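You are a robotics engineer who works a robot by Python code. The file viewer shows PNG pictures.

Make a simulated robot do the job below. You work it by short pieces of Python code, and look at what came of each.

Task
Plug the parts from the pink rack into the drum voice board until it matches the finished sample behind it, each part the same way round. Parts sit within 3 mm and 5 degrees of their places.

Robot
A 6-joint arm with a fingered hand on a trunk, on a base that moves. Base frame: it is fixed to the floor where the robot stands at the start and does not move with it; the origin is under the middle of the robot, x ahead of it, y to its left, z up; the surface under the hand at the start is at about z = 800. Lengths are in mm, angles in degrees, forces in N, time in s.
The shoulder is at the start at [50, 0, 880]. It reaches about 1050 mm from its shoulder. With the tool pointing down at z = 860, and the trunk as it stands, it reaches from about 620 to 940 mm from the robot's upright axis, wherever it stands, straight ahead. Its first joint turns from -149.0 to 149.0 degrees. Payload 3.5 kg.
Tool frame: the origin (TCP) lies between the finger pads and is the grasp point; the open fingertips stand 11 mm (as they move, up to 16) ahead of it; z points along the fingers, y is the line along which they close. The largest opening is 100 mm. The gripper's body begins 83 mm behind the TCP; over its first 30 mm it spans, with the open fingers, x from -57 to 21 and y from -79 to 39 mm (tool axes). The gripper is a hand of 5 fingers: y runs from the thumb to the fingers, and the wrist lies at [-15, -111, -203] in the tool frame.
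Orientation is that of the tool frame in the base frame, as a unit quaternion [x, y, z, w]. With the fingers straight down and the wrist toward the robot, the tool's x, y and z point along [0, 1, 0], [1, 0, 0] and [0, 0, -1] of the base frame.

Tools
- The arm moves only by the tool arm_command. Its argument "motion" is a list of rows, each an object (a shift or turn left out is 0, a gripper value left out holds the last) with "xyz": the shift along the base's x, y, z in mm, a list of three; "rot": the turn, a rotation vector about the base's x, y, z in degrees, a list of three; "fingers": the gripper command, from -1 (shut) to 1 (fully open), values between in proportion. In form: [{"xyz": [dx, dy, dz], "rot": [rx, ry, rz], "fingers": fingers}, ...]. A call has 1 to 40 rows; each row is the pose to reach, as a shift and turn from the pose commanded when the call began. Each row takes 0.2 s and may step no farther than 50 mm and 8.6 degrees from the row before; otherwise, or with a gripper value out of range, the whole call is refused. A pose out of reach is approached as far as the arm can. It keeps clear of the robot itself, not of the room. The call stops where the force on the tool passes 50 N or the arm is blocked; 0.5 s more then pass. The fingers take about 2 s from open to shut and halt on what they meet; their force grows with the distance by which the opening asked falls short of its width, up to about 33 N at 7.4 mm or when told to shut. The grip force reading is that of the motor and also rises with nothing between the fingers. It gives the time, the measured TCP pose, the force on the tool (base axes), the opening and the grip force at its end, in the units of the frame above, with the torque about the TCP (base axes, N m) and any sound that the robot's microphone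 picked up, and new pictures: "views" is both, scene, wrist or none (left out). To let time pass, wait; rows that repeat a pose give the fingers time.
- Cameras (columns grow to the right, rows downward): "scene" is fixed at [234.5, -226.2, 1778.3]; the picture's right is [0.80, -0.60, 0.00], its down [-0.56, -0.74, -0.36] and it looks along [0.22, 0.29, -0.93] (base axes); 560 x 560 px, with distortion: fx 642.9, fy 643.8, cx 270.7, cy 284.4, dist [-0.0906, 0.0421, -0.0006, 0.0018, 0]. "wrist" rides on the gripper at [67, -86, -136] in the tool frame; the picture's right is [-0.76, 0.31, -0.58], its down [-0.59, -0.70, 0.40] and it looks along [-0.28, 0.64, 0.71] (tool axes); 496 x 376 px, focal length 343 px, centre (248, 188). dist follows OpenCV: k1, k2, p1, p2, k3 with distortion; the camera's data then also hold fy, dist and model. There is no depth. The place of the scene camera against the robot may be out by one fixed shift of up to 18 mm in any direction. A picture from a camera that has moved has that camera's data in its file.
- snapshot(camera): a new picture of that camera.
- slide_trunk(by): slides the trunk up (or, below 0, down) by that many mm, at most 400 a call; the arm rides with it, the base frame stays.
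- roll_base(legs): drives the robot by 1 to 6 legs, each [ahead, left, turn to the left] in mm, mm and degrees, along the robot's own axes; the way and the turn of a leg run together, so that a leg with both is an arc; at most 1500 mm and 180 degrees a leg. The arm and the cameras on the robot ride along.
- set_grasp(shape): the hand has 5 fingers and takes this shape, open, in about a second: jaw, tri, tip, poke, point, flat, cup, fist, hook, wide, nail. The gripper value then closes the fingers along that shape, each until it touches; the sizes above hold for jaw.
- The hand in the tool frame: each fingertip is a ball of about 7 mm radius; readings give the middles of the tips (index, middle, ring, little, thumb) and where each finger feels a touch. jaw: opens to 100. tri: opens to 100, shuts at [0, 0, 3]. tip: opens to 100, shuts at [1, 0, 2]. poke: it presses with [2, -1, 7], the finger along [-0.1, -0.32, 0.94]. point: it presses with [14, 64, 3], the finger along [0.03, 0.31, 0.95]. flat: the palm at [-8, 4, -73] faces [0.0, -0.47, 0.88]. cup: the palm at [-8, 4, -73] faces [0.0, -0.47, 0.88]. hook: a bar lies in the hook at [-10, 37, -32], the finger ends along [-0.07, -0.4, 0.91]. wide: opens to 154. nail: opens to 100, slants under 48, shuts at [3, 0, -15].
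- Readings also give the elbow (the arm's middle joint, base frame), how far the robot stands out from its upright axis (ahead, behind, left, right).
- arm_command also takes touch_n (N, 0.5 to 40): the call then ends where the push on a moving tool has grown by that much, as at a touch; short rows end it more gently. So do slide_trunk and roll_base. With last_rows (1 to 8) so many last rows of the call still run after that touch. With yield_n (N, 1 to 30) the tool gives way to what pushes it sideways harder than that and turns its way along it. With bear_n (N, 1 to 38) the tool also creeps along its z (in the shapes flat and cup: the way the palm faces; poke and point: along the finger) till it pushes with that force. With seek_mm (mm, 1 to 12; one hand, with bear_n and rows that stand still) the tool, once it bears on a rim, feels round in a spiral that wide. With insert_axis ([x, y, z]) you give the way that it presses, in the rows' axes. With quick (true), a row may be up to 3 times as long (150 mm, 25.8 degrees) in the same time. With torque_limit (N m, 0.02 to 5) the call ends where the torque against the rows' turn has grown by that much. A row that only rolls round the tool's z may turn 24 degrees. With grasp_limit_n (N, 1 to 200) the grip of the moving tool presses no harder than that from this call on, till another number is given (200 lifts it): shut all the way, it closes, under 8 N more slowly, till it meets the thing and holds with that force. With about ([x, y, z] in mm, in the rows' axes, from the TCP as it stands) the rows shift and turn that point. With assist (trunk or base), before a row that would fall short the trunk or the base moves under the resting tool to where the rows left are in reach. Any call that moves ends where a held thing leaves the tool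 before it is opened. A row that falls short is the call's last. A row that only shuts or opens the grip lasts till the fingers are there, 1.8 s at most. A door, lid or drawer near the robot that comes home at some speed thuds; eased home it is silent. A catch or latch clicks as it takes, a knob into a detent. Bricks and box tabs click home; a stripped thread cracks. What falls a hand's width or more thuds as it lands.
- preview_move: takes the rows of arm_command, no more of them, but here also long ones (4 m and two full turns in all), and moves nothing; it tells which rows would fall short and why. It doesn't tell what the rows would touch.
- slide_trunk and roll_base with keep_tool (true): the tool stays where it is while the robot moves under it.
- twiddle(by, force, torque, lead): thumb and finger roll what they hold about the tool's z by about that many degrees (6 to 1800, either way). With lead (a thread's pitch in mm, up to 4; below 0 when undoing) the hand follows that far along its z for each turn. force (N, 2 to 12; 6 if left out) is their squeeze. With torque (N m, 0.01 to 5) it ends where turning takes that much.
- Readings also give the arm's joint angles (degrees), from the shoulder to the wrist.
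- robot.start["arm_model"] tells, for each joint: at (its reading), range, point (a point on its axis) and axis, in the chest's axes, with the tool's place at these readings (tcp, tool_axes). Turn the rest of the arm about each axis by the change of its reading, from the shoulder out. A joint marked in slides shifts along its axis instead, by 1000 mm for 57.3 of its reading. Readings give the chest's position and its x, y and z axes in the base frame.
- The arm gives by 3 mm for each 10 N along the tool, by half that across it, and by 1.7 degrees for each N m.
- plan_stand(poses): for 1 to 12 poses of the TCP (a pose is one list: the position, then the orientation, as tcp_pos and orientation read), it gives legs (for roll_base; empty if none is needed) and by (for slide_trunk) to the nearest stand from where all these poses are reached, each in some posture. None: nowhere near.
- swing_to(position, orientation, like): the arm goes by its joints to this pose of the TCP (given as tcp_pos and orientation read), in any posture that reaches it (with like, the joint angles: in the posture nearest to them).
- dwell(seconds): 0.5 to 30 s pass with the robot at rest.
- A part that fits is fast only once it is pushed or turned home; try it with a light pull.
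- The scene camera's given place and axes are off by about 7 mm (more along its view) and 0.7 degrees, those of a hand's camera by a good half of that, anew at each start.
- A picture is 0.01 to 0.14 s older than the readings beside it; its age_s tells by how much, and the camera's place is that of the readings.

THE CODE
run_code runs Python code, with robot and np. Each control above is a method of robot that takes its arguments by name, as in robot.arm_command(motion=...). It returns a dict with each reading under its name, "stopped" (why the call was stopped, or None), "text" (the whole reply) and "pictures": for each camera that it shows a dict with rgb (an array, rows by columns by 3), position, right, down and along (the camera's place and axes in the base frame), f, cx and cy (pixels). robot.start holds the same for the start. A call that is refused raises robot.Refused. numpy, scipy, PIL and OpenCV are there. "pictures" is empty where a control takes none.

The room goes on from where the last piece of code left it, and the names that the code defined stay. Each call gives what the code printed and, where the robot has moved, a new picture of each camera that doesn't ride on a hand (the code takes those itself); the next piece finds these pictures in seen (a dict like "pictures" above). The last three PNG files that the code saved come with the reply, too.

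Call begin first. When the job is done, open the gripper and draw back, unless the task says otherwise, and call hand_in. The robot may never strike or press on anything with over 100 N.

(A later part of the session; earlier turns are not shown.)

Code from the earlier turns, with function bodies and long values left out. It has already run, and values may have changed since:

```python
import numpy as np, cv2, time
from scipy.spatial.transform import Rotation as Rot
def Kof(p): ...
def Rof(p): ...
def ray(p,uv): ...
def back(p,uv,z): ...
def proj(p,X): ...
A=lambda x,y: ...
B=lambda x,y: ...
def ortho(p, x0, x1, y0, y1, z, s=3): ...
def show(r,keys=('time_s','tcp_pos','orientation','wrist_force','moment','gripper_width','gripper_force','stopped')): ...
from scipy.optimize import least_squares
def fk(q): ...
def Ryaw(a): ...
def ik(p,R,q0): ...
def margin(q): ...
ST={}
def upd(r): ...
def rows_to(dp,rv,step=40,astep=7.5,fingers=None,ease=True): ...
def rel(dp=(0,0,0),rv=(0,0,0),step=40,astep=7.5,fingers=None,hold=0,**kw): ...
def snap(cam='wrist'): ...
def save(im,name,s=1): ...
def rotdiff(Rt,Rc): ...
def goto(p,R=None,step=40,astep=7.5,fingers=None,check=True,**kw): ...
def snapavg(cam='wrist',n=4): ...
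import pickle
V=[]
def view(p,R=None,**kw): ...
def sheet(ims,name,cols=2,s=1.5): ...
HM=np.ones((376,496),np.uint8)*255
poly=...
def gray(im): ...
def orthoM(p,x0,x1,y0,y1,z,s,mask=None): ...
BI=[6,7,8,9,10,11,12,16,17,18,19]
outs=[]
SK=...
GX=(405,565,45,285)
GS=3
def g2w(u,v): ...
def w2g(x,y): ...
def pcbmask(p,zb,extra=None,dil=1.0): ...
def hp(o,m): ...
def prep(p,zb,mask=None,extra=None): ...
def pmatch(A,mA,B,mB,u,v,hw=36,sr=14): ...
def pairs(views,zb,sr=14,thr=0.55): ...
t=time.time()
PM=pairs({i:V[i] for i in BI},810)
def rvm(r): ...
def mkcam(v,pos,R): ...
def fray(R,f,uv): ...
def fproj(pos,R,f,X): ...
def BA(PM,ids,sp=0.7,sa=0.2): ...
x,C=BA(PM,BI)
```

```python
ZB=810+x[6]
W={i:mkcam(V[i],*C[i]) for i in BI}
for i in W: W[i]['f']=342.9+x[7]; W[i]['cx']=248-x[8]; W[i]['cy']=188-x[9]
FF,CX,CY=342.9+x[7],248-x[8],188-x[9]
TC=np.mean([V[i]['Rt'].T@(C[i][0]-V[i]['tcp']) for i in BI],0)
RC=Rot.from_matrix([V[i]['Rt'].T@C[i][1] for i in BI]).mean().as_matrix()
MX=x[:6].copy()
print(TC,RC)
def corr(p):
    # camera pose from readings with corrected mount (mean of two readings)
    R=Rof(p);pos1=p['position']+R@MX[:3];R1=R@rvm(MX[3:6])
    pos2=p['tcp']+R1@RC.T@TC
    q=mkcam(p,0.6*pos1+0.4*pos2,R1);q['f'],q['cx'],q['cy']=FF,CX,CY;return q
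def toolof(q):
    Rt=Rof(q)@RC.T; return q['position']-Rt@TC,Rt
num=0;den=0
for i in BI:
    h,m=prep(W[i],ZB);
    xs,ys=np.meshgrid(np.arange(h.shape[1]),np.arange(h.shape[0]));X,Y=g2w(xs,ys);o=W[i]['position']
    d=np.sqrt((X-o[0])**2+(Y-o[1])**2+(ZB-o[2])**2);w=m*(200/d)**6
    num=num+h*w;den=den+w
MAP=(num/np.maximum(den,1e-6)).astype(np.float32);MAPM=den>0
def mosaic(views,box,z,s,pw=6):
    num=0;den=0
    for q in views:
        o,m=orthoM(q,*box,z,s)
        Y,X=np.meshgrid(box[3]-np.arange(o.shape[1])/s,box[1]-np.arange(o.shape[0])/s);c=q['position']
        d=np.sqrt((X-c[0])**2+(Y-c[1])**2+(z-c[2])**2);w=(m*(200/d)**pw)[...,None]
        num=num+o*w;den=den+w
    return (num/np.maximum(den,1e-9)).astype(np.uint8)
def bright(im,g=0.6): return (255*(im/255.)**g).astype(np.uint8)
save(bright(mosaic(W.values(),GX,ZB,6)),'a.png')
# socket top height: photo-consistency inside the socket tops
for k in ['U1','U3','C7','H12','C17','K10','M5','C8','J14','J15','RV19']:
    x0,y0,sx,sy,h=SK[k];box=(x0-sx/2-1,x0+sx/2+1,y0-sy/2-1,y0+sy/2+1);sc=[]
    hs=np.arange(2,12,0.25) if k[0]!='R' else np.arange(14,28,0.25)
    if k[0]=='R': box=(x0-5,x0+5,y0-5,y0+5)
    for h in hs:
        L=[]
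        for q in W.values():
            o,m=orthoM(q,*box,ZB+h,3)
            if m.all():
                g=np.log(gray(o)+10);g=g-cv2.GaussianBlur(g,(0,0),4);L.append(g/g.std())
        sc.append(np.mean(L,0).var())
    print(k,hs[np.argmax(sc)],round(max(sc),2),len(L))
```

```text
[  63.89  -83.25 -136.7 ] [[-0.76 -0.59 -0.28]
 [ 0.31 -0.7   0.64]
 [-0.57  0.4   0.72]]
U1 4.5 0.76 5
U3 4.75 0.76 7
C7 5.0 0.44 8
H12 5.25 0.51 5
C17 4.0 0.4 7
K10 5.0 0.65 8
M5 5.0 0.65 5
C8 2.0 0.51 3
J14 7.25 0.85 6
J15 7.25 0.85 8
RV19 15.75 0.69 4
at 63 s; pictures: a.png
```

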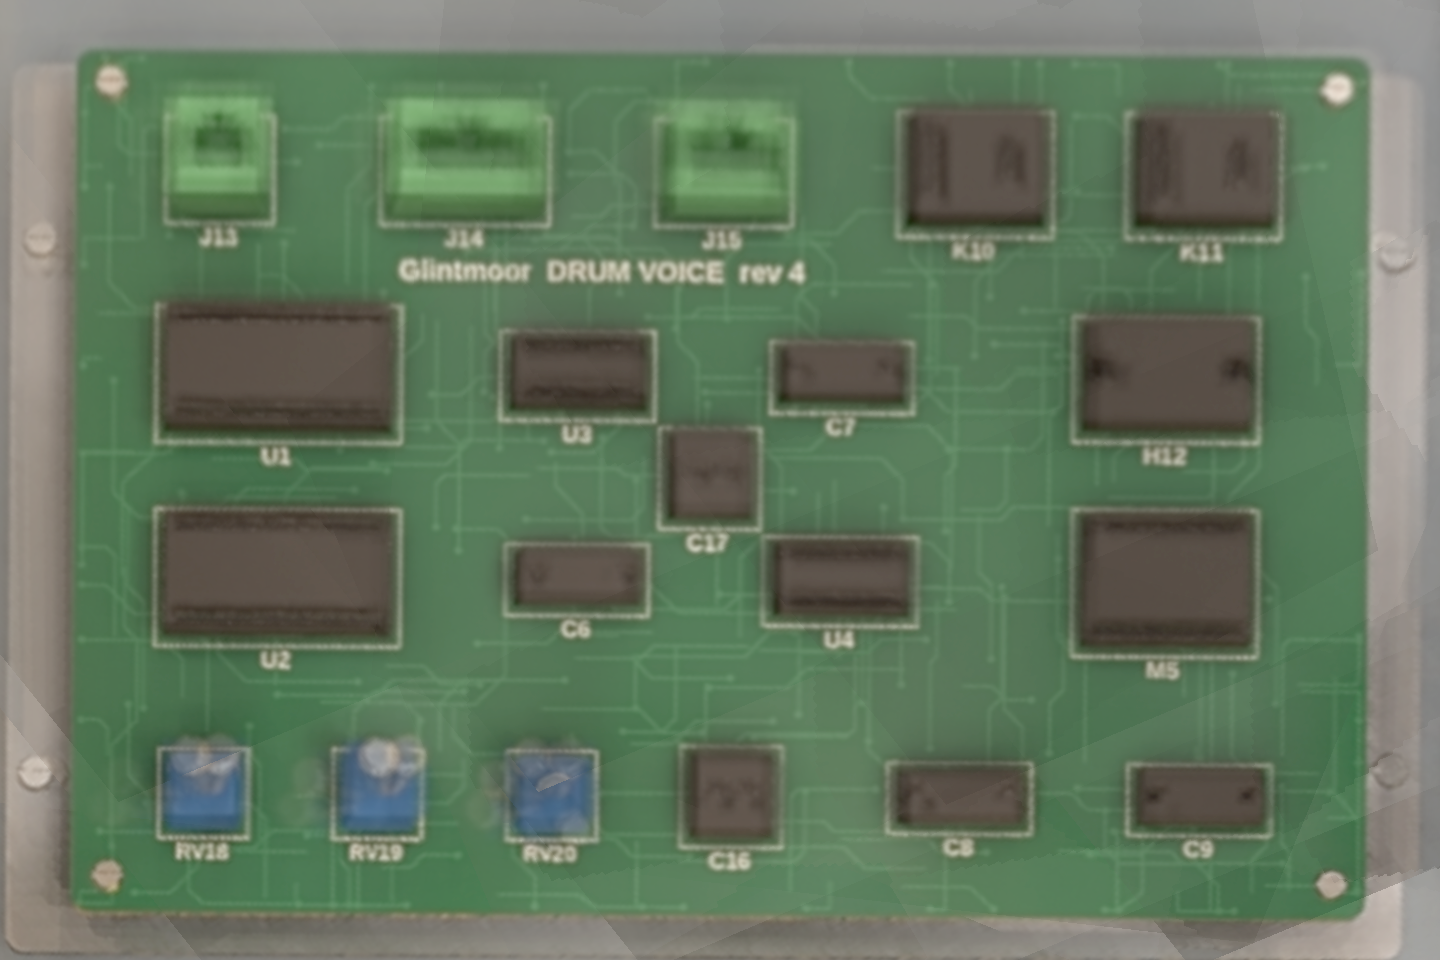

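```python
M0=mosaic(W.values(),GX,ZB,6)
from scipy.ndimage import map_coordinates
from scipy.optimize import minimize
OL={'J13':(165,275,113,225),'J14':(381,551,114,226),'J15':(655,794,116,227),'K10':(897,1054,110,239),'K11':(1126,1282,112,240),
'U1':(156,402,304,442),'U3':(500,656,330,422),'C7':(770,914,341,414),'H12':(1073,1259,316,443),'C17':(659,761,427,529),
'U2':(155,401,508,647),'C6':(505,650,543,616),'U4':(763,919,536,627),'M5':(1072,1258,509,657),
'RV18':(158,249,748,839),'RV19':(332,423,748,840),'RV20':(506,597,750,841),'C16':(680,782,745,847),'C8':(888,1032,762,835),'C9':(1127,1271,764,836)}
g=M0[...,0].astype(float);g=np.minimum(g,np.percentile(g,97))
g=cv2.GaussianBlur(g,(0,0),1)-cv2.GaussianBlur(g,(0,0),3)
BANG=np.arctan2(89-81,1337-111)
SC={}
for k,(u0,u1,v0,v1) in OL.items():
    def f(z):
        t=np.linspace(-1,1,40);a,b=z[2],z[3]
        P=np.r_[np.c_[t*a,0*t+b],np.c_[t*a,0*t-b],np.c_[0*t+a,t*b],np.c_[0*t-a,t*b]]
        c,s=np.cos(BANG),np.sin(BANG)
        return -map_coordinates(g,[z[1]+s*P[:,0]+c*P[:,1],z[0]+c*P[:,0]-s*P[:,1]],order=1).mean()
    z0=np.array([(u0+u1)/2,(v0+v1)/2,(u1-u0)/2,(v1-v0)/2])
    z=minimize(f,z0,method='Nelder-Mead',options={'initial_simplex':np.r_[[z0],z0+np.eye(4)*1.0]}).x
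    SC[k]=np.array([GX[1]-z[1]/6,GX[3]-z[0]/6]);print(k,SC[k],z[3]/3,z[2]/3,z-z0)
    SK[k][0:4]=[*SC[k],z[3]/3-2,z[2]/3-2]
print(np.degrees(BANG))
M5=mosaic(W.values(),GX,ZB+5,6);im=bright(M5,0.5).copy()
for k in SC: cv2.drawMarker(im,(int(round((GX[3]-SC[k][1])*6)),int(round((GX[1]-SC[k][0])*6))),(255,0,0),cv2.MARKER_CROSS,8,1)
save(im,'a.png')
```

```text
J13 [536.11 248.46] 16.49434023953398 18.008663759950863 [-0.75  4.31 -0.97 -6.52]
J14 [536.41 207.56] 17.662522206367143 28.19089706960479 [-1.37  1.52 -0.43 -3.01]
J15 [536.18 164.42] 17.7435177611933 22.851656224372146 [-1.03  1.44 -0.95 -2.27]
K10 [535.91 122.47] 20.76194205504635 25.848321445124174 [-0.32  0.02 -0.96 -2.21]
K11 [535.64  84.44] 20.706001197600923 25.840796024070766 [-0.64  0.16 -0.48 -1.88]
U1 [502.64 238.6 ] 22.643978851447248 40.83420596607038 [-0.6   1.13 -0.5  -1.07]
U3 [502.4  188.81] 14.800805286016365 25.704355289903134 [-0.84 -0.41 -0.89 -1.6 ]
C7 [502.08 144.7 ] 11.81376604511403 23.663133964210683 [-0.2   0.   -1.01 -1.06]
H12 [501.71  90.7 ] 20.828537879633526 30.95182211633674 [-0.22  0.25 -0.14 -1.01]
C17 [485.26 166.76] 16.76318747139946 16.855190981918444 [-0.57  0.45 -0.43 -0.71]
U2 [468.78 238.83] 22.81075705242418 40.87366025780073 [-0.97 -0.17 -0.38 -1.07]
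C6 [468.4  188.92] 11.862103550138235 23.837830530304473 [-1.03  0.12 -0.99 -0.91]
U4 [468.13 145.07] 14.833661666656438 25.76686936615329 [-1.43 -0.3  -0.7  -1.  ]
M5 [467.82  90.94] 24.49623630318018 30.961211266794354 [-0.64  0.09 -0.12 -0.51]
RV18 [432.9  251.18] 14.816199615213227 14.900817972372925 [-0.57 -0.88 -0.8  -1.05]
RV19 [432.72 222.17] 14.81639822239441 14.72661793200554 [-0.49 -0.29 -1.32 -1.55]
RV20 [432.5  193.08] 14.756269938039443 14.824328234965051 [ 0.04 -0.49 -1.03 -1.23]
C16 [432.25 163.22] 16.811140246841955 16.83278046732973 [-0.31  0.51 -0.5  -0.57]
C8 [431.98 125.17] 11.821560768251379 23.961009769698894 [-1.02 -0.41 -0.12 -1.04]
C9 [431.66  85.17] 11.811182193525482 23.953524344228242 [-0.03  0.04 -0.14 -0.57]
0.37386601192928115
at 63 s; pictures: a.png
```

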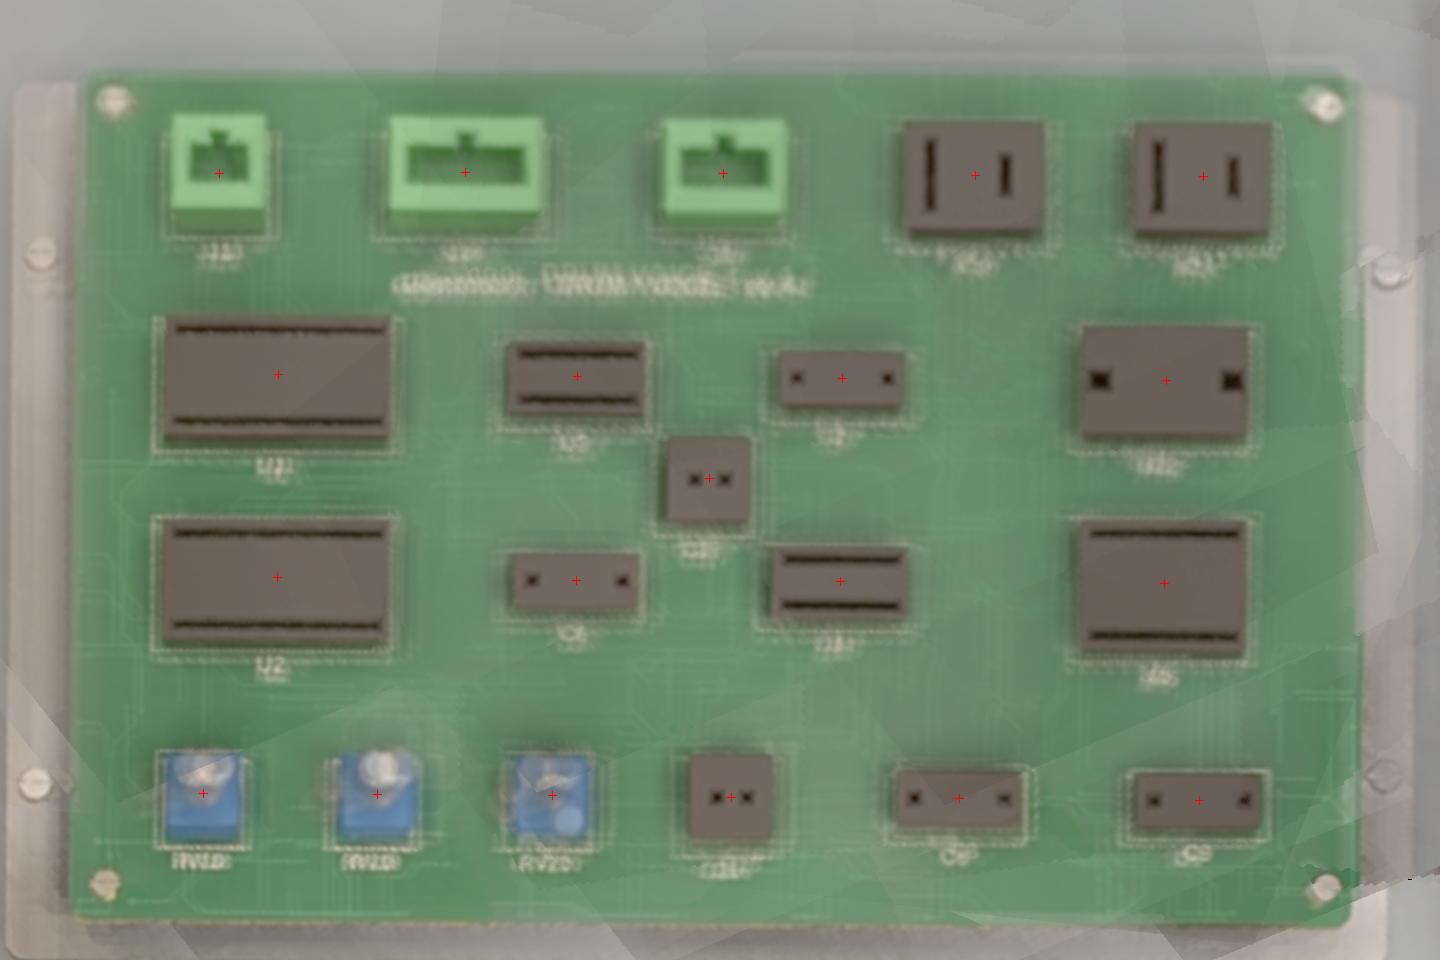

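```python
SC['J13']=np.array([536.73,248.45]);SC['J14'][0]=536.46
goto((530,0,910),Ryaw(70))
for P,a in[((520,-40,890),70),((540,-140,890),70),((470,-150,890),60),((490,-200,880),0),((450,-130,885),-50),((450,-50,885),-50),((470,-20,885),-90),((470,-110,885),-90)]:
    q=view(P,Ryaw(a)); print(len(V)-1,q['tcp'],ST['r']['joint angles'])
sheet([v['rgb'] for v in V[20:28]],'b.png',s=1.0,cols=4)
pickle.dump(V,open('V.pkl','wb'))
RI=[0,1,2,3,4,5,6]+list(range(20,28))
outs=[]
for i in [0,1,2,20,21,22,24,25,27]:
    o,m=orthoM(corr(V[i]),395,585,-225,30,822,2); o[~m]=0; outs.append(o)
sheet(outs,'a.png',cols=3,s=1)
```

```text
20 [520.  -41.1 889.2] [-8.7, 82.7, 0.0, 10.4, 35.1, -67.2, -70.8]
21 [ 539.3 -138.6  889.7] [-0.2, 82.9, 0.0, 11.1, 36.5, -72.3, -78.0]
22 [ 469.1 -151.3  890.8] [0.5, 81.9, 0.0, 6.1, 35.1, -66.2, -70.9]
23 [ 492.2 -201.3  881.4] [-3.9, 80.2, 0.0, 3.6, -3.6, -43.1, 5.6]
24 [ 448.5 -127.8  885.7] [-20.6, 81.0, 0.0, 4.7, -36.5, -70.9, 79.8]
25 [450.4 -50.8 883.4] [-27.8, 81.4, 0.0, 6.7, -37.2, -75.9, 85.3]
26 [471.8 -19.3 884.7] [-29.4, 82.8, 0.0, 12.8, -32.5, -101.0, 118.0]
27 [ 467.1 -110.4  887. ] [-22.5, 82.5, 0.0, 10.5, -33.9, -97.2, 112.2]
at 78 s; pictures: scene, b.png, a.png
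```

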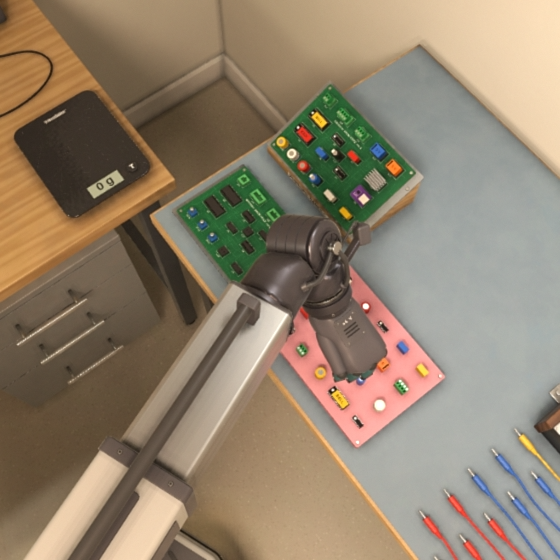

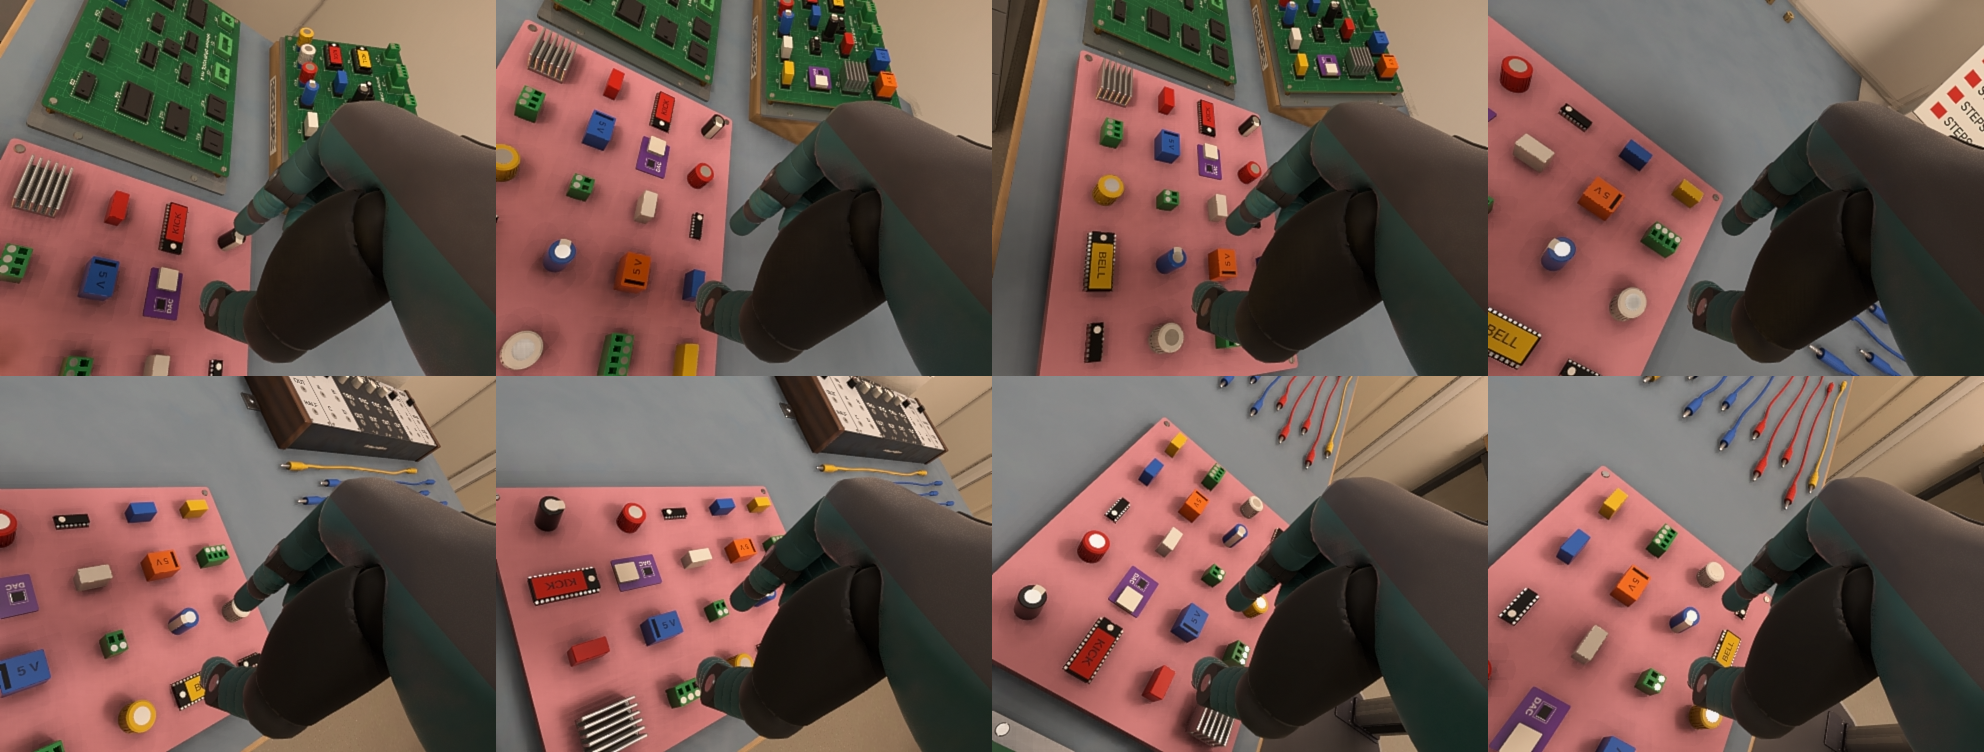

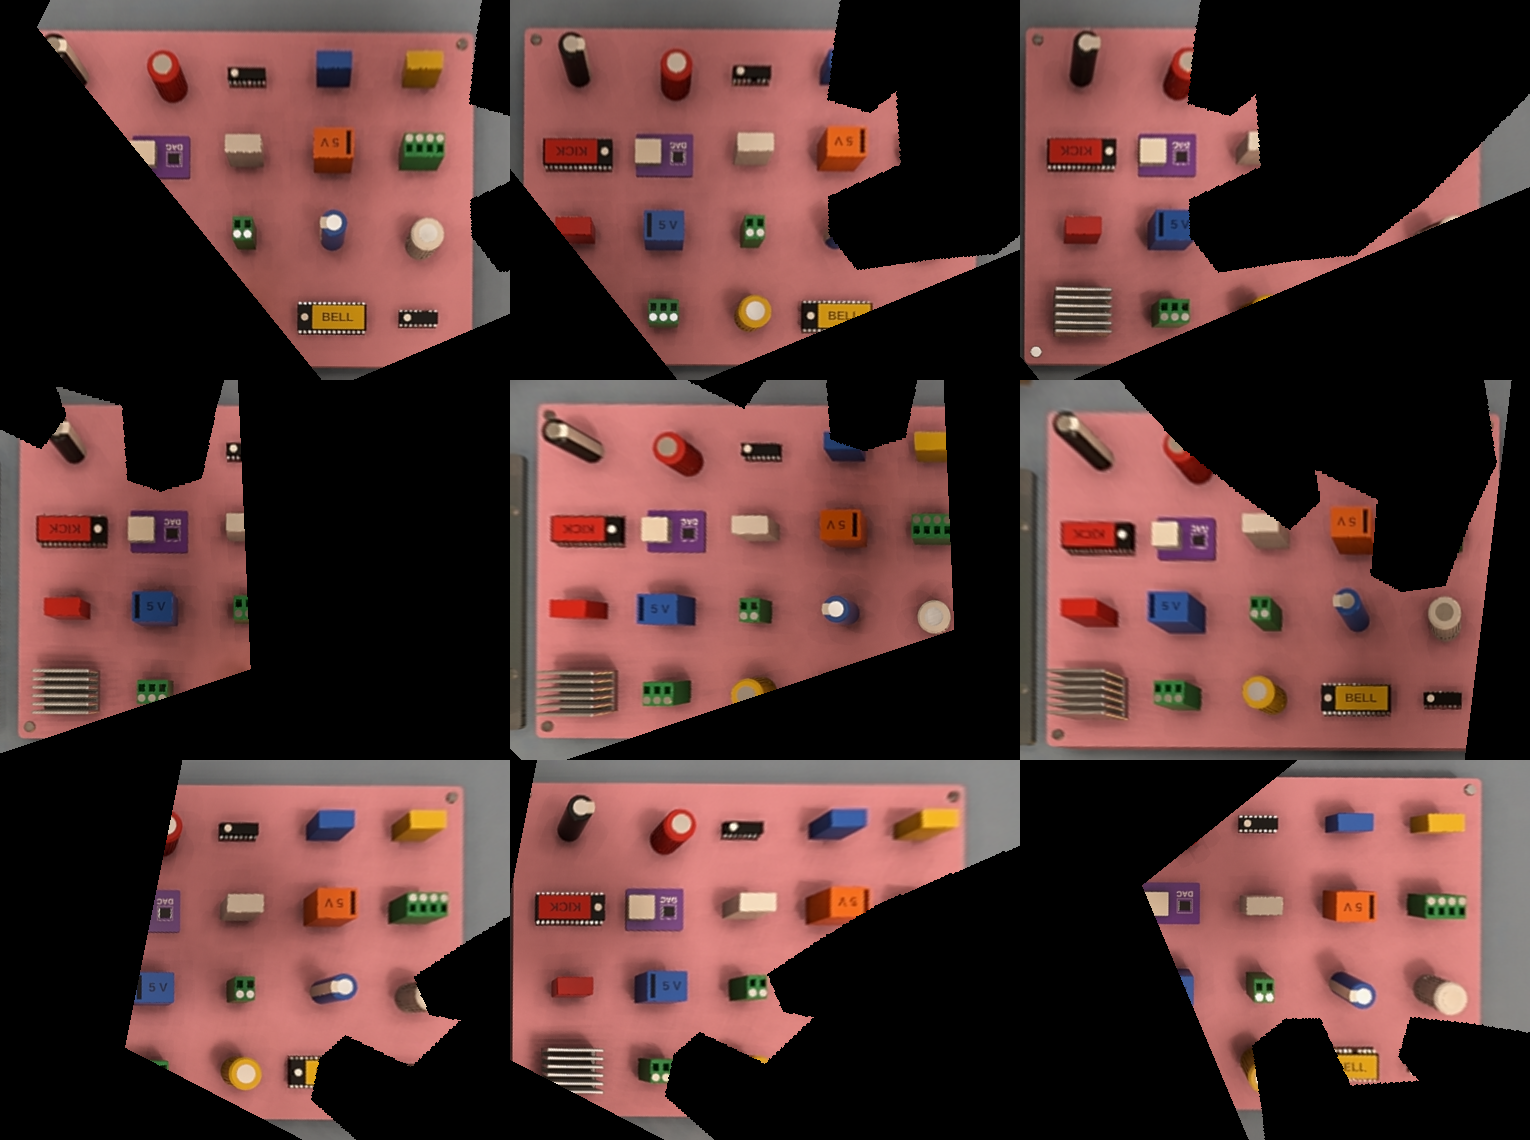

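```python
# part -> rack x,y, size x,y, guess top z
PR={'C17':[550,-6,10,10,836],'RV20':[550,-50,15,15,832],'U3':[547,-93,8,19,821],'C6':[550,-137,8,18,830],'C9':[550,-181,8,18,830],
'U2':[508,-5,16,35,821],'M5':[508,-48,20,28,821],'C8':[508,-92,8,18,830],'K11':[508,-136,15,19,832],'J14':[508,-181,10,20,832],
'C7':[468,-5,8,18,830],'K10':[468,-48,15,19,832],'J13':[468,-92,10,10,832],'C16':[468,-136,10,10,836],'RV19':[468,-181,15,15,832],
'H12':[428,-5,22,26,834],'J15':[428,-48,10,15,832],'RV18':[428,-92,15,15,832],'U1':[427,-136,16,35,821],'U4':[427,-180,8,19,821],
's1':[564,17,6,6,818],'s2':[564,-201,6,6,818],'s3':[410,20,6,6,818],'s4':[409,-200,6,6,818]}
WR={i:corr(V[i]) for i in RI}
def feat(o):
    g=np.log(o.astype(np.float32)+12)
    gx=cv2.Sobel(cv2.GaussianBlur(g,(0,0),1.2),cv2.CV_32F,1,0);gy=cv2.Sobel(cv2.GaussianBlur(g,(0,0),1.2),cv2.CV_32F,0,1)
    return np.concatenate([gx,gy],2)
def heights(WR,keys,step=0.5,rng=8):
    for k in keys:
        x0,y0,sx,sy,z0=PR[k];box=(x0-sx/2-3,x0+sx/2+3,y0-sy/2-3,y0+sy/2+3);sc=[]
        hs=z0+np.arange(-rng,rng+.01,step)
        ok=[i for i in WR if all(orthoM(WR[i],*box,z,1)[1].all() for z in(hs[0],hs[-1]))]
        for z in hs:
            L=[feat(ortho(WR[i],*box,z,3)) for i in ok]
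            L=[l/l.std() for l in L]
            sc.append(np.mean(L,0).var() if L else 0)
        PR[k][4]=float(hs[np.argmax(sc)]);print(k,PR[k][4],round(max(sc),2),len(ok),end=' | ')
heights(WR,PR)
def tiles(WR,keys,s=8,half=20):
    T=[]
    for k in keys:
        x0,y0,sx,sy,z0=PR[k];im=bright(mosaic(WR.values(),(x0-15,x0+15,y0-half,y0+half),z0,s,2),0.8).copy()
        cv2.drawMarker(im,(half*s,15*s),(0,255,255),cv2.MARKER_CROSS,10,1);cv2.putText(im,k,(2,14),0,0.5,(255,255,255));T.append(im)
    return T
sheet(tiles(WR,PR),'a.png',cols=5,s=1)
```

```text
C17 830.0 0.45 7 | RV20 826.0 0.5 6 | U3 814.0 0.32 9 | C6 822.0 0.36 7 | C9 822.5 0.4 7 | U2 813.5 0.44 8 | M5 813.5 0.51 7 | C8 824.0 0.59 9 | K11 825.0 0.37 7 | J14 824.0 0.6 6 | C7 822.5 0.38 5 | K10 826.5 0.63 5 | J13 825.5 0.73 5 | C16 831.0 0.5 7 | RV19 824.0 0.68 3 | H12 826.0 0.52 3 | J15 826.0 0.75 3 | RV18 826.5 0.7 3 | U1 815.5 0.89 2 | U4 815.0 0.91 2 | s1 814.0 0.34 5 | s2 813.0 0.36 7 | s3 814.5 0.41 4 | s4 810.0 0 0 |
at 78 s; pictures: a.png
```

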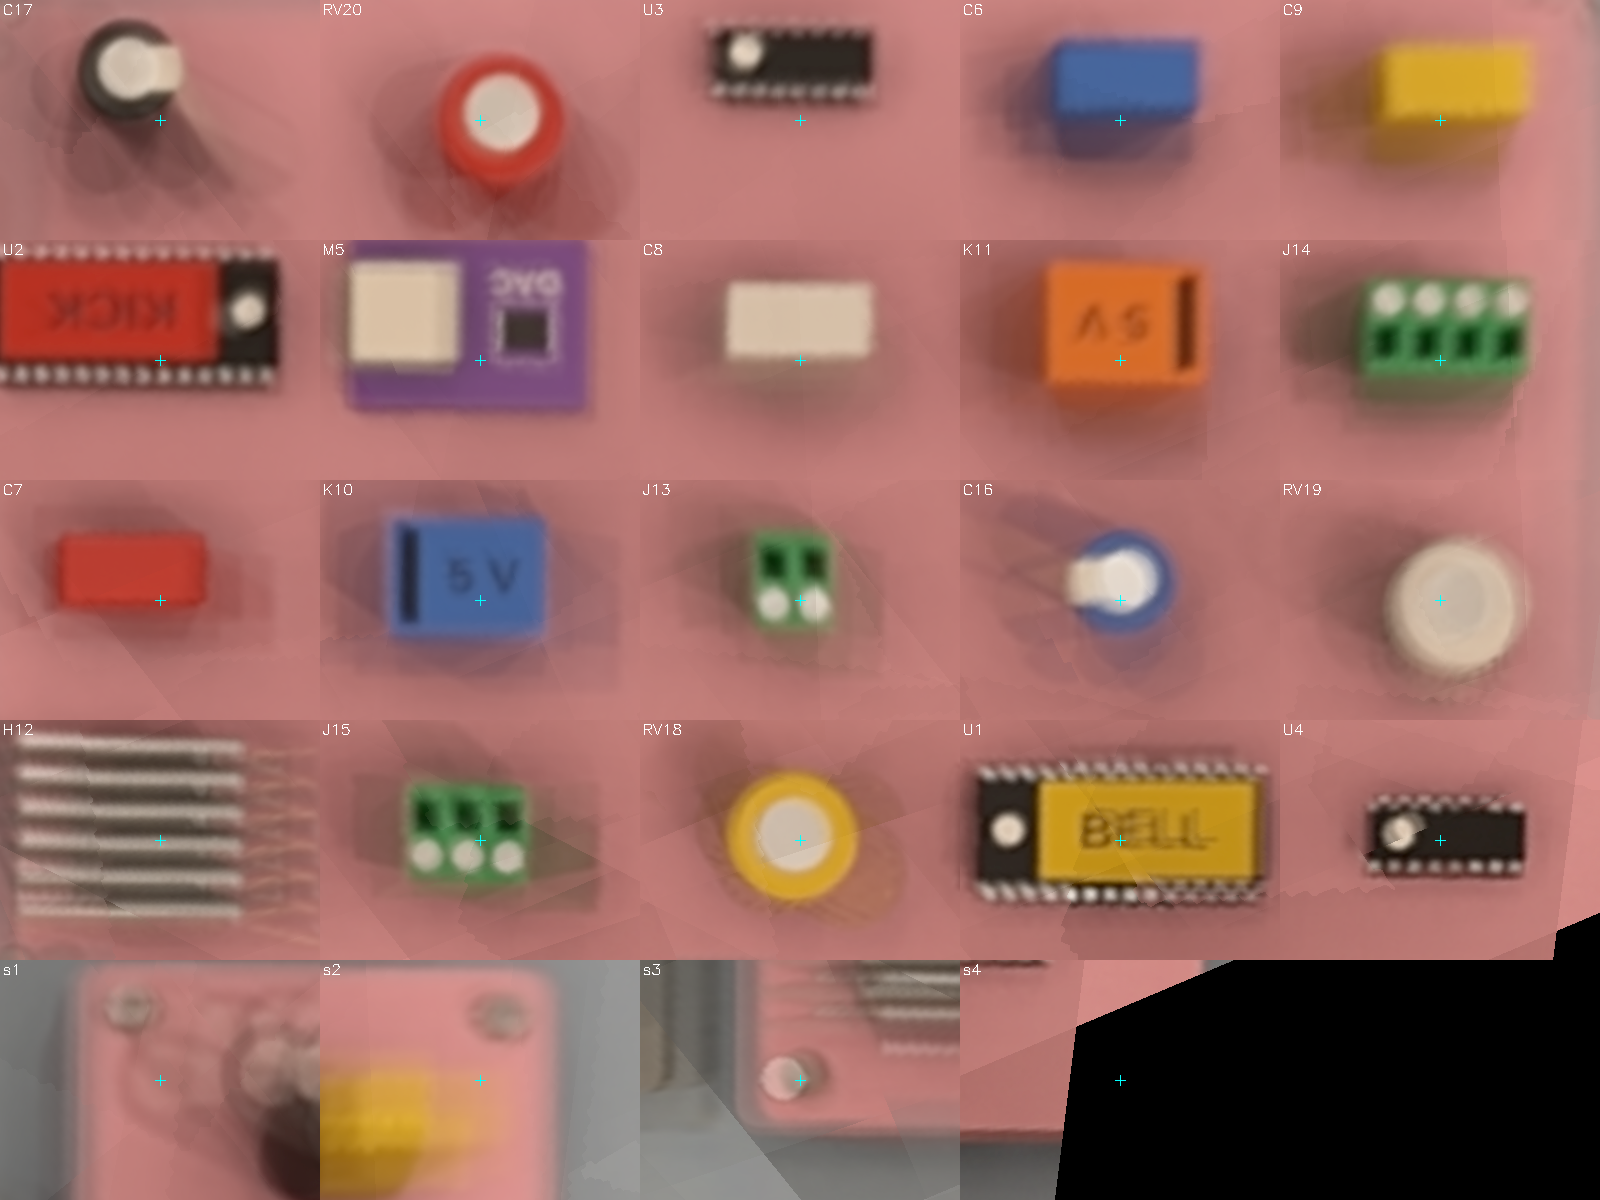

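```python
KIND={'C17':'el','C16':'el','RV18':'kn','RV19':'kn','RV20':'kn','U3':'dip','U4':'dip','U1':'big','U2':'big','M5':'mod','C6':'film','C7':'film','C8':'film','C9':'film','K10':'rel','K11':'rel','J13':'t2','J15':'t3','J14':'t4','H12':'hs'}
# dims: sx, sy, h, extras
DIM={'el':[12.5,7.8,19],'kn':[16,9.6,14.5],'dip':[7,20,3.5,4.4,5.8,1.0],'big':[14,35.5,3.5,4.4,13.8,12.4,27,-3.5],'mod':[21,29.5,1.6,12,12,8,3.5],
     'film':[9,18,12.5],'rel':[15,19,14.5,12,2,7],'t2':[12,10.2,14,3.9,2.8],'t3':[12,15.2,14,3.9,2.8],'t4':[12,20.3,14,3.9,2.8],'hs':[22,28,15]}
DIM={k:np.array(v,float) for k,v in DIM.items()}
RP={'C17':[556.2,-2,831,180],'RV20':[550.7,-52.6,826.5,0],'U3':[554.2,-91.9,815,0],'C6':[555.0,-137,824,0],'C9':[554.4,-182,824,0],
'U2':[514,-2.1,815,180],'M5':[513,-46.8,813.5,180],'C8':[513,-92,824,0],'K11':[512.5,-136.7,826.5,180],'J14':[512.1,-181.7,825.5,180],
'C7':[471.7,-1.5,824,0],'K10':[470.9,-46.4,826.5,0],'J13':[470.5,-91.1,825.5,0],'C16':[470.4,-136.4,831,0],'RV19':[467.4,-183.1,826.5,0],
'H12':[429.6,-1.2,826.5,0],'J15':[428.9,-46.4,825.5,0],'RV18':[428.6,-91.1,826.5,0],'U1':[427.9,-135.9,815,0],'U4':[427.5,-180.7,815,0]}
RP={k:np.array(v,float) for k,v in RP.items()}
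def seg(a,b,n):
    a=np.array(a,float);b=np.array(b,float);t=np.linspace(0.14,0.86,n)[:,None]
    return a+t*(b-a),np.tile((b-a)/np.linalg.norm(b-a),(n,1))
def circ(cx,cy,z,d,n,a0=0,a1=360):
    a=np.radians(a0+(np.arange(n)+.5)/n*(a1-a0))
    return np.c_[cx+d/2*np.cos(a),cy+d/2*np.sin(a),0*a+z],np.c_[-np.sin(a),np.cos(a),0*a]
def rect(cx,cy,z,sx,sy,nx,ny,sides=(1,1,1,1)):
    a,b=sx/2,sy/2;E=[seg((cx+a,cy-b,z),(cx+a,cy+b,z),ny),seg((cx-a,cy-b,z),(cx-a,cy+b,z),ny),seg((cx-a,cy+b,z),(cx+a,cy+b,z),nx),seg((cx-a,cy-b,z),(cx+a,cy-b,z),nx)]
    return [e for e,s in zip(E,sides) if s]
def boxe(cx,cy,z,sx,sy,h,c,nx=6,ny=8,nz=6):
    a,b=sx/2,sy/2;E=rect(cx,cy,z,sx,sy,nx,ny)
    vis=(c[0]>cx+a+25,c[0]<cx-a-25,c[1]>cy+b+25,c[1]<cy-b-25)
    E+=rect(cx,cy,z-h,sx,sy,nx,ny,vis)
    for i,si in((0,1),(1,-1)):
        for j,sj in((2,1),(3,-1)):
            if (vis[i] or vis[j]) and h>6: E.append(seg((cx+si*a,cy+sj*b,z),(cx+si*a,cy+sj*b,z-h),nz))
    return E
def model(kind,d,c):
    # c: camera place in the part frame (origin: middle of top face)
    if kind in('el','kn'):
        az=np.degrees(np.arctan2(c[1],c[0]));r=d[0]/2
        E=[circ(0,0,0,d[0],18,125,415) if kind=='el' else circ(0,0,0,d[0],20),circ(0,0,0.3,d[1],12,135,405) if kind=='el' else circ(0,0,0.3,d[1],16)]
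        if np.hypot(c[0],c[1])>50:
            E.append(circ(0,0,-d[2],d[0],8,az-70,az+70))
            for s in(-87,87):
                a=np.radians(az+s);E.append(seg((r*np.cos(a),r*np.sin(a),0),(r*np.cos(a),r*np.sin(a),-d[2]),6))
    elif kind=='dip': E=rect(0,0,0,d[0],d[1],4,8,(0,0,c[1]<15,c[1]>-15))+rect(0,0,-d[2],d[0],d[1],4,8,(0,0,c[1]>25,c[1]<-25))+[circ(d[5],d[4],0.1,d[3],12)]
    elif kind=='big': E=rect(0,0,0,d[0],d[1],6,8,(0,0,c[1]<20,c[1]>-20))+rect(0,0,-d[2],d[0],d[1],6,8,(0,0,c[1]>35,c[1]<-35))+[circ(0,d[4],0.1,d[3],12)]+rect(0,d[7],0.1,d[5],d[6],6,12,(1,1,1,0))
    elif kind=='mod': E=rect(0,0,0,d[0],d[1],8,10,(c[0]<10,c[0]>-10,c[1]<15,0))+rect(0,0,-d[2],d[0],d[1],8,10,(c[0]>10,c[0]<-10,c[1]>15,0))+boxe(0,-d[5],d[6],d[3],d[4],d[6],c,5,5)
    elif kind=='rel': E=boxe(0,0,0,d[0],d[1],d[2],c)+rect(0,d[5],0,d[3],d[4],6,2,(0,0,1,1))
    elif kind[0]=='t':
        n=int(kind[1]);E=boxe(0,0,0,d[0],d[1],d[2],c)+[circ(-d[4],(i-(n-1)/2)*5.08,0.2,d[3],8) for i in range(n)]
    elif kind=='hs':
        E=[seg((xx,-d[1]/2,0),(xx,d[1]/2,0),8) for xx in(-d[0]/2,d[0]/2)]
        E+=rect(0,0,-d[2],d[0],d[1],8,8,(c[0]>30,c[0]<-30,c[1]>35,c[1]<-35))
    else: E=boxe(0,0,0,d[0],d[1],d[2],c)
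    return np.vstack([e[0] for e in E]),np.vstack([e[1] for e in E])
def pj(q,X,pos=None,R=None):
    pos=q['position'] if pos is None else pos;R=Rof(q) if R is None else R
    c=(X-pos)@R;return np.c_[CX+FF*c[:,0]/c[:,2],CY+FF*c[:,1]/c[:,2]]
def lab(q):
    if 'lab' not in q:
        L=cv2.cvtColor(q['rgb'].astype(np.float32)/255,cv2.COLOR_RGB2Lab);q['lab']=L*np.array([1,0.6,0.6],np.float32)
    return q['lab']
def measure(q,X,T,mask,rng=2.5):
    uv=pj(q,X);t=pj(q,X+0.1*T)-uv;t/=np.linalg.norm(t,axis=1)[:,None]+1e-9;n=np.c_[-t[:,1],t[:,0]]
    s=np.arange(-rng-0.5,rng+0.51,0.25);L=lab(q);prof=0
    for o in(-0.8,0,0.8):
        P=(uv[:,None]+n[:,None]*s[None,:,None]+o*t[:,None]).astype(np.float32)
        prof=prof+cv2.remap(L,P[...,0],P[...,1],cv2.INTER_CUBIC,borderMode=cv2.BORDER_REPLICATE)/3
    g=np.linalg.norm(prof[:,4:]-prof[:,:-4],axis=2);s=s[2:-2]
    pk=np.zeros_like(g,bool);pk[:,1:-1]=(g[:,1:-1]>=g[:,2:])&(g[:,1:-1]>=g[:,:-2])
    sc=np.where(pk,np.minimum(g,25)*np.exp(-s**2/(2*(rng*0.6)**2)),0);j=np.clip(sc.argmax(1),1,len(s)-2);i=np.arange(len(j))
    a,b,c=g[i,j-1],g[i,j],g[i,j+1];off=s[j]+0.25*np.clip(0.5*(a-c)/np.minimum(a-2*b+c,-1e-6),-.5,.5)
    iu=np.clip(uv[:,0].round().astype(int),0,495);iv=np.clip(uv[:,1].round().astype(int),0,375)
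    ok=(sc.max(1)>0)&(b>2.5)&(mask[iv,iu]>0)&(iu>3)&(iu<492)&(iv>3)&(iv<372)
    return uv+n*off[:,None],n,ok*np.minimum(1,b/10)
def Rz(a): return Rot.from_euler('z',a,degrees=True).as_matrix()
def rackBA(WR0,WR,iters=(3,2.5,2,1.5)):
    from scipy.sparse import lil_matrix
    ids=list(WR0);ks=list(RP);kinds=list(DIM)
    oc={i:6*n for n,i in enumerate(ids)};o=6*len(ids);op={k:o+4*n for n,k in enumerate(ks)};o+=4*len(ks);od={}
    for k in kinds: od[k]=o;o+=len(DIM[k])
    x=np.zeros(o);R0_={i:Rof(WR0[i]) for i in ids};sig=np.zeros(o)
    for i in ids: x[oc[i]:oc[i]+6]=np.r_[WR[i]['position']-WR0[i]['position'],rotdiff(Rof(WR[i]),R0_[i])];sig[oc[i]:oc[i]+6]=[.5,.5,.5,.06,.06,.06]
    for k in ks: x[op[k]:op[k]+4]=RP[k];sig[op[k]:op[k]+4]=[3,3,3,1]
    for k in kinds: x[od[k]:od[k]+len(DIM[k])]=DIM[k];sig[od[k]:od[k]+len(DIM[k])]=1
    xp=x.copy();xp[:6*len(ids)]=0
    for rng in iters:
        H=np.diag(1/sig**2);gr=(x-xp)/sig**2;allr=[]
        for i in ids:
            for k in ks:
                kd=KIND[k];q=WR[i];c=Rz(RP[k][3]).T@(q['position']-RP[k][:3])
                u0=pj(q,RP[k][None,:3])[0]
                if not(-10<u0[0]<400 and -10<u0[1]<386): continue
                X,T=model(kd,DIM[kd],c);Rk=Rz(RP[k][3]);m,n,w=measure(q,X@Rk.T+RP[k][:3],T@Rk.T,HM,rng)
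                if (w>0).sum()<8: continue
                ii=np.r_[oc[i]+np.arange(6),op[k]+np.arange(4),od[kd]+np.arange(len(DIM[kd]))]
                def f(z):
                    X,_=model(kd,z[10:],c);return ((pj(q,X@Rz(z[9]).T+z[6:9],WR0[i]['position']+z[:3],rvm(z[3:6])@R0_[i])-m)*n).sum(1)
                z=x[ii];r=f(z);J=np.array([(f(z+1e-3*e)-r)/1e-3 for e in np.eye(len(z))]).T
                ww=w/(1+(r/(0.3*rng))**2)/0.6**2
                H[np.ix_(ii,ii)]+=J.T@(J*ww[:,None]);gr[ii]+=J.T@(ww*r);allr.append(r[w>0])
        x=x-np.linalg.solve(H,gr)
        for i in ids: WR[i]=mkcam(WR[i],WR0[i]['position']+x[oc[i]:oc[i]+3],rvm(x[oc[i]+3:oc[i]+6])@R0_[i])
        for k in ks: RP[k]=x[op[k]:op[k]+4].copy()
        for k in kinds: DIM[k]=x[od[k]:od[k]+len(DIM[k])].copy()
        print(rng,np.median(abs(np.concatenate(allr))))
    return x
WR0={i:corr(V[i]) for i in RI};WR=dict(WR0)
t=time.time();xx=rackBA(WR0,WR,(3,3,2.5,2,2,1.5,1.5,1.5));print(time.time()-t)
for k in RP: print(k,RP[k],'bottom',round(RP[k][2]-DIM[KIND[k]][2],2))
for k in DIM: print(k,DIM[k])
print(xx[:6*len(RI)].reshape(-1,6))
def draw(q,items,box=None,s=4,g=0.75):
    box=box or (0,0,330,376);im=cv2.resize(bright(q['rgb'],g)[box[1]:box[3],box[0]:box[2]],None,fx=s,fy=s,interpolation=cv2.INTER_CUBIC)
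    for X,col in items:
        for u in pj(q,np.atleast_2d(X)): cv2.circle(im,(int(round((u[0]-box[0]+.5)*s-.5)),int(round((u[1]-box[1]+.5)*s-.5))),1,col,-1)
    return im
def mpts(k,q,pos=None,R=None):
    pos=RP[k][:3] if pos is None else pos;R=Rz(RP[k][3]) if R is None else R
    X,T=model(KIND[k],DIM[KIND[k]],R.T@(q['position']-pos));return X@R.T+pos,T@R.T
save(draw(WR[1],[(mpts(k,WR[1])[0],(0,255,255)) for k in RP],(0,60,300,376),4),'a.png')
```

```text
3 0.6787234412558603
3 0.2968651363275126
2.5 0.20008339726933852
2 0.1867162262526593
2 0.17539361227444678
1.5 0.16900040697187022
1.5 0.16645031942136496
1.5 0.1653426048229344
10.074991464614868
C17 [555.6   -1.98 830.89 180.  ] bottom 811.05
RV20 [550.32 -52.5  825.67   0.01] bottom 810.83
U3 [554.01 -91.98 814.91  -0.11] bottom 810.88
C6 [ 554.57 -136.96  824.32    0.41] bottom 811.03
C9 [ 554.26 -181.87  824.42   -0.01] bottom 811.13
U2 [513.73  -1.63 814.93 179.24] bottom 811.17
M5 [513.2  -46.74 812.12 179.52] bottom 810.48
C8 [512.92 -91.68 824.33  -0.17] bottom 811.04
K11 [ 512.59 -136.65  825.45  179.56] bottom 810.84
J14 [ 512.36 -181.6   824.42  179.37] bottom 810.84
C7 [471.44  -1.49 824.25  -0.42] bottom 810.96
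K10 [471.15 -46.47 825.44  -0.53] bottom 810.84
J13 [470.86 -91.39 824.3   -0.09] bottom 810.58
C16 [ 470.61 -136.39  831.21    0.02] bottom 811.37
RV19 [ 467.44 -182.75  825.71    0.01] bottom 810.87
H12 [429.39  -1.16 825.14  -0.46] bottom 810.67
J15 [429.18 -46.17 824.35  -0.34] bottom 810.46
RV18 [428.86 -91.16 825.71  -0.02] bottom 810.88
U1 [ 428.43 -136.17  815.15   -0.81] bottom 811.39
U4 [ 427.37 -181.18  815.11   -0.02] bottom 811.08
el [12.59  7.53 19.84]
kn [15.89  9.11 14.84]
dip [ 7.   19.51  4.03  3.81  6.1   0.96]
big [14.   35.6   3.76  3.83 14.15 12.69 27.13 -3.23]
mod [21.91 29.79  1.64 12.32 13.36  8.58  3.64]
film [ 8.71 17.66 13.29]
rel [14.75 19.65 14.61 12.    2.09  7.3 ]
t2 [11.76  9.73 13.72  3.72  2.92]
t3 [11.76 14.84 13.89  3.71  3.01]
t4 [11.79 19.83 13.57  3.66  2.97]
hs [21.83 28.08 14.47]
[[ 0.3  -0.02  0.44 -0.02 -0.03 -0.01]
 [-0.07  0.28 -0.03  0.   -0.    0.04]
 [ 0.03 -0.16 -0.56 -0.    0.01  0.  ]
 [ 0.2  -0.23 -0.48  0.02 -0.    0.  ]
 [-0.41  0.09  0.28  0.01  0.01  0.04]
 [ 0.01  0.41  0.23  0.02 -0.01  0.02]
 [-0.63 -0.52 -0.25  0.    0.05 -0.01]
 [-0.13  0.18 -0.04  0.02  0.   -0.  ]
 [ 0.81 -0.69 -0.22 -0.01 -0.01  0.02]
 [ 0.48 -0.34  0.11 -0.01  0.01 -0.09]
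 [-0.24  0.89 -0.06  0.04  0.01  0.04]
 [ 0.22 -0.04 -0.18  0.01 -0.   -0.04]
 [-0.45  0.44  0.24  0.01  0.04 -0.01]
 [-0.63 -0.23  0.28 -0.02  0.02 -0.05]
 [ 0.53 -0.05  0.49 -0.04 -0.01 -0.02]]
at 78 s; pictures: a.png
```

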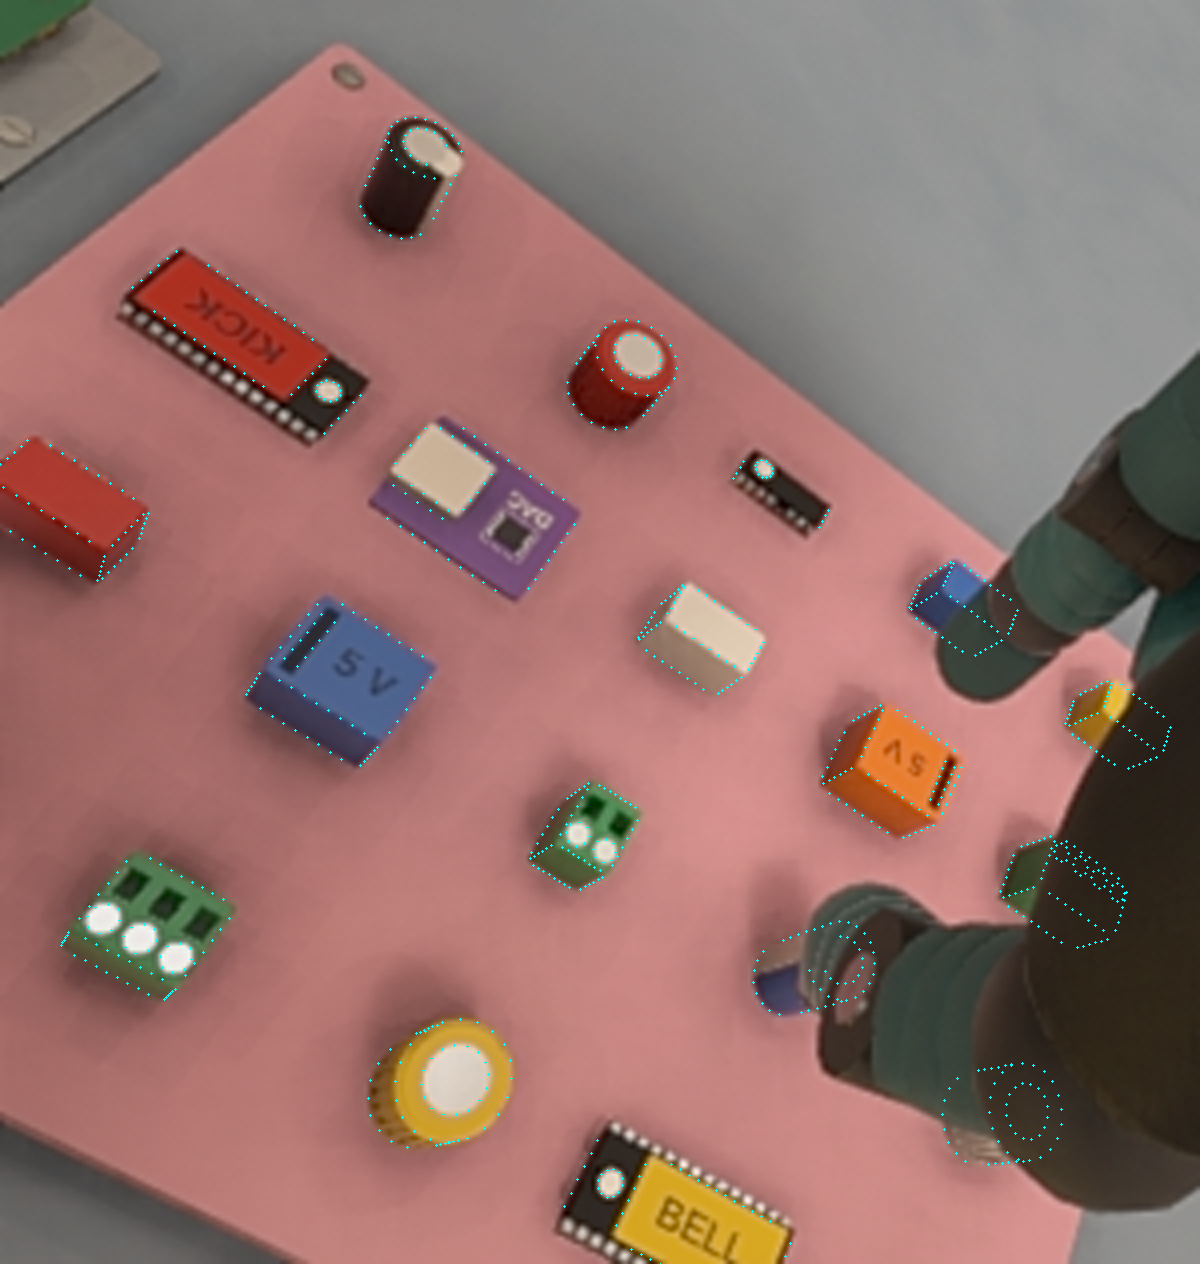

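```python
goto((520,-100,930),Ryaw(-40));goto((640,-150,900),Ryaw(0))
HV={}
def grip(f,n=2,**kw):
    r=upd(robot.arm_command(motion=[{'fingers':float(f)} for _ in range(n)],**kw));return r
for shp in('tip','nail'):
    upd(robot.set_grasp(shape=shp))
    for w in(44,34,24,16,10,4):
        r=grip(w/50-1,3);HV[shp,w]=snap();HV[shp,w]['tips']=np.array(r['fingertips'])
        print(shp,w,r['gripper_width'],r['gripper_force'],r['fingertips'])
T=[]
for shp in('tip','nail'):
    for w in(34,24,16,4):
        q=corr(HV[shp,w]);tp=HV[shp,w]['tips'][[0,4]];tw,Rt=toolof(q)
        its=[]
        for c in tp:
            cw=tw+Rt@c;d=cw-q['position'];d/=np.linalg.norm(d);e1=np.cross(d,[0,0,1]);e1/=np.linalg.norm(e1);e2=np.cross(d,e1);a=np.linspace(0,6.28,30)[:,None]
            its.append((cw+7*(np.cos(a)*e1+np.sin(a)*e2),(255,255,0)))
        T.append(draw(q,its,(185,160,335,360),3,0.5))
sheet(T,'a.png',cols=4,s=1)
```

```text
tip 44 43.1 0.1 [[0.3, 28.9, 4.4], [-9.7, -11.3, -32.0], [-24.3, -16.8, -40.5], [-32.8, -16.1, -49.4], [0.3, -29.7, 2.9]]
tip 34 33.1 0.0 [[-0.3, 23.3, 3.1], [-8.9, -11.0, -31.8], [-22.9, -16.5, -40.3], [-32.8, -16.1, -49.4], [0.0, -25.5, 3.2]]
tip 24 20.7 0.1 [[-0.1, 18.9, 3.8], [-9.2, -12.0, -32.4], [-23.1, -17.6, -40.2], [-32.9, -14.9, -48.9], [0.3, -18.7, 3.1]]
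tip 16 20.6 0.1 [[0.4, 15.0, 3.2], [-9.2, -12.0, -32.4], [-24.4, -16.9, -41.4], [-33.3, -15.5, -48.6], [0.0, -15.7, 2.7]]
tip 10 9.4 0.0 [[1.3, 12.2, 2.4], [-9.2, -12.0, -32.4], [-23.2, -16.6, -40.3], [-33.3, -15.5, -48.6], [0.5, -13.2, 2.9]]
tip 4 3.4 0.0 [[2.5, 9.2, 2.0], [-9.2, -12.0, -32.4], [-23.2, -16.6, -40.3], [-33.3, -15.5, -48.6], [0.3, -9.9, 3.1]]
nail 44 43.5 0.0 [[1.2, 29.4, -14.9], [-9.2, -12.0, -32.4], [-24.7, -16.6, -40.6], [-33.3, -15.5, -48.6], [0.4, -28.6, -12.6]]
nail 34 33.5 0.1 [[2.3, 24.4, -14.2], [-9.2, -12.0, -32.4], [-23.0, -17.4, -41.0], [-33.3, -14.5, -47.3], [1.9, -24.5, -15.1]]
nail 24 23.8 0.1 [[2.8, 18.9, -14.8], [-8.8, -10.8, -32.7], [-24.2, -16.6, -40.7], [-34.0, -15.9, -48.6], [2.5, -20.3, -14.4]]
nail 16 16.2 0.0 [[3.6, 14.8, -15.6], [-9.0, -12.9, -32.7], [-23.2, -15.2, -41.3], [-32.8, -16.0, -49.5], [3.1, -16.0, -14.4]]
nail 10 9.5 0.1 [[4.1, 12.5, -14.7], [-9.0, -12.9, -32.7], [-23.7, -17.0, -40.1], [-32.8, -16.0, -49.5], [2.6, -12.8, -15.4]]
nail 4 4.1 0.1 [[4.3, 10.1, -15.3], [-9.7, -11.8, -33.0], [-23.7, -17.0, -40.1], [-32.9, -16.1, -47.4], [1.9, -9.6, -16.3]]
at 100 s; pictures: scene, a.png
```

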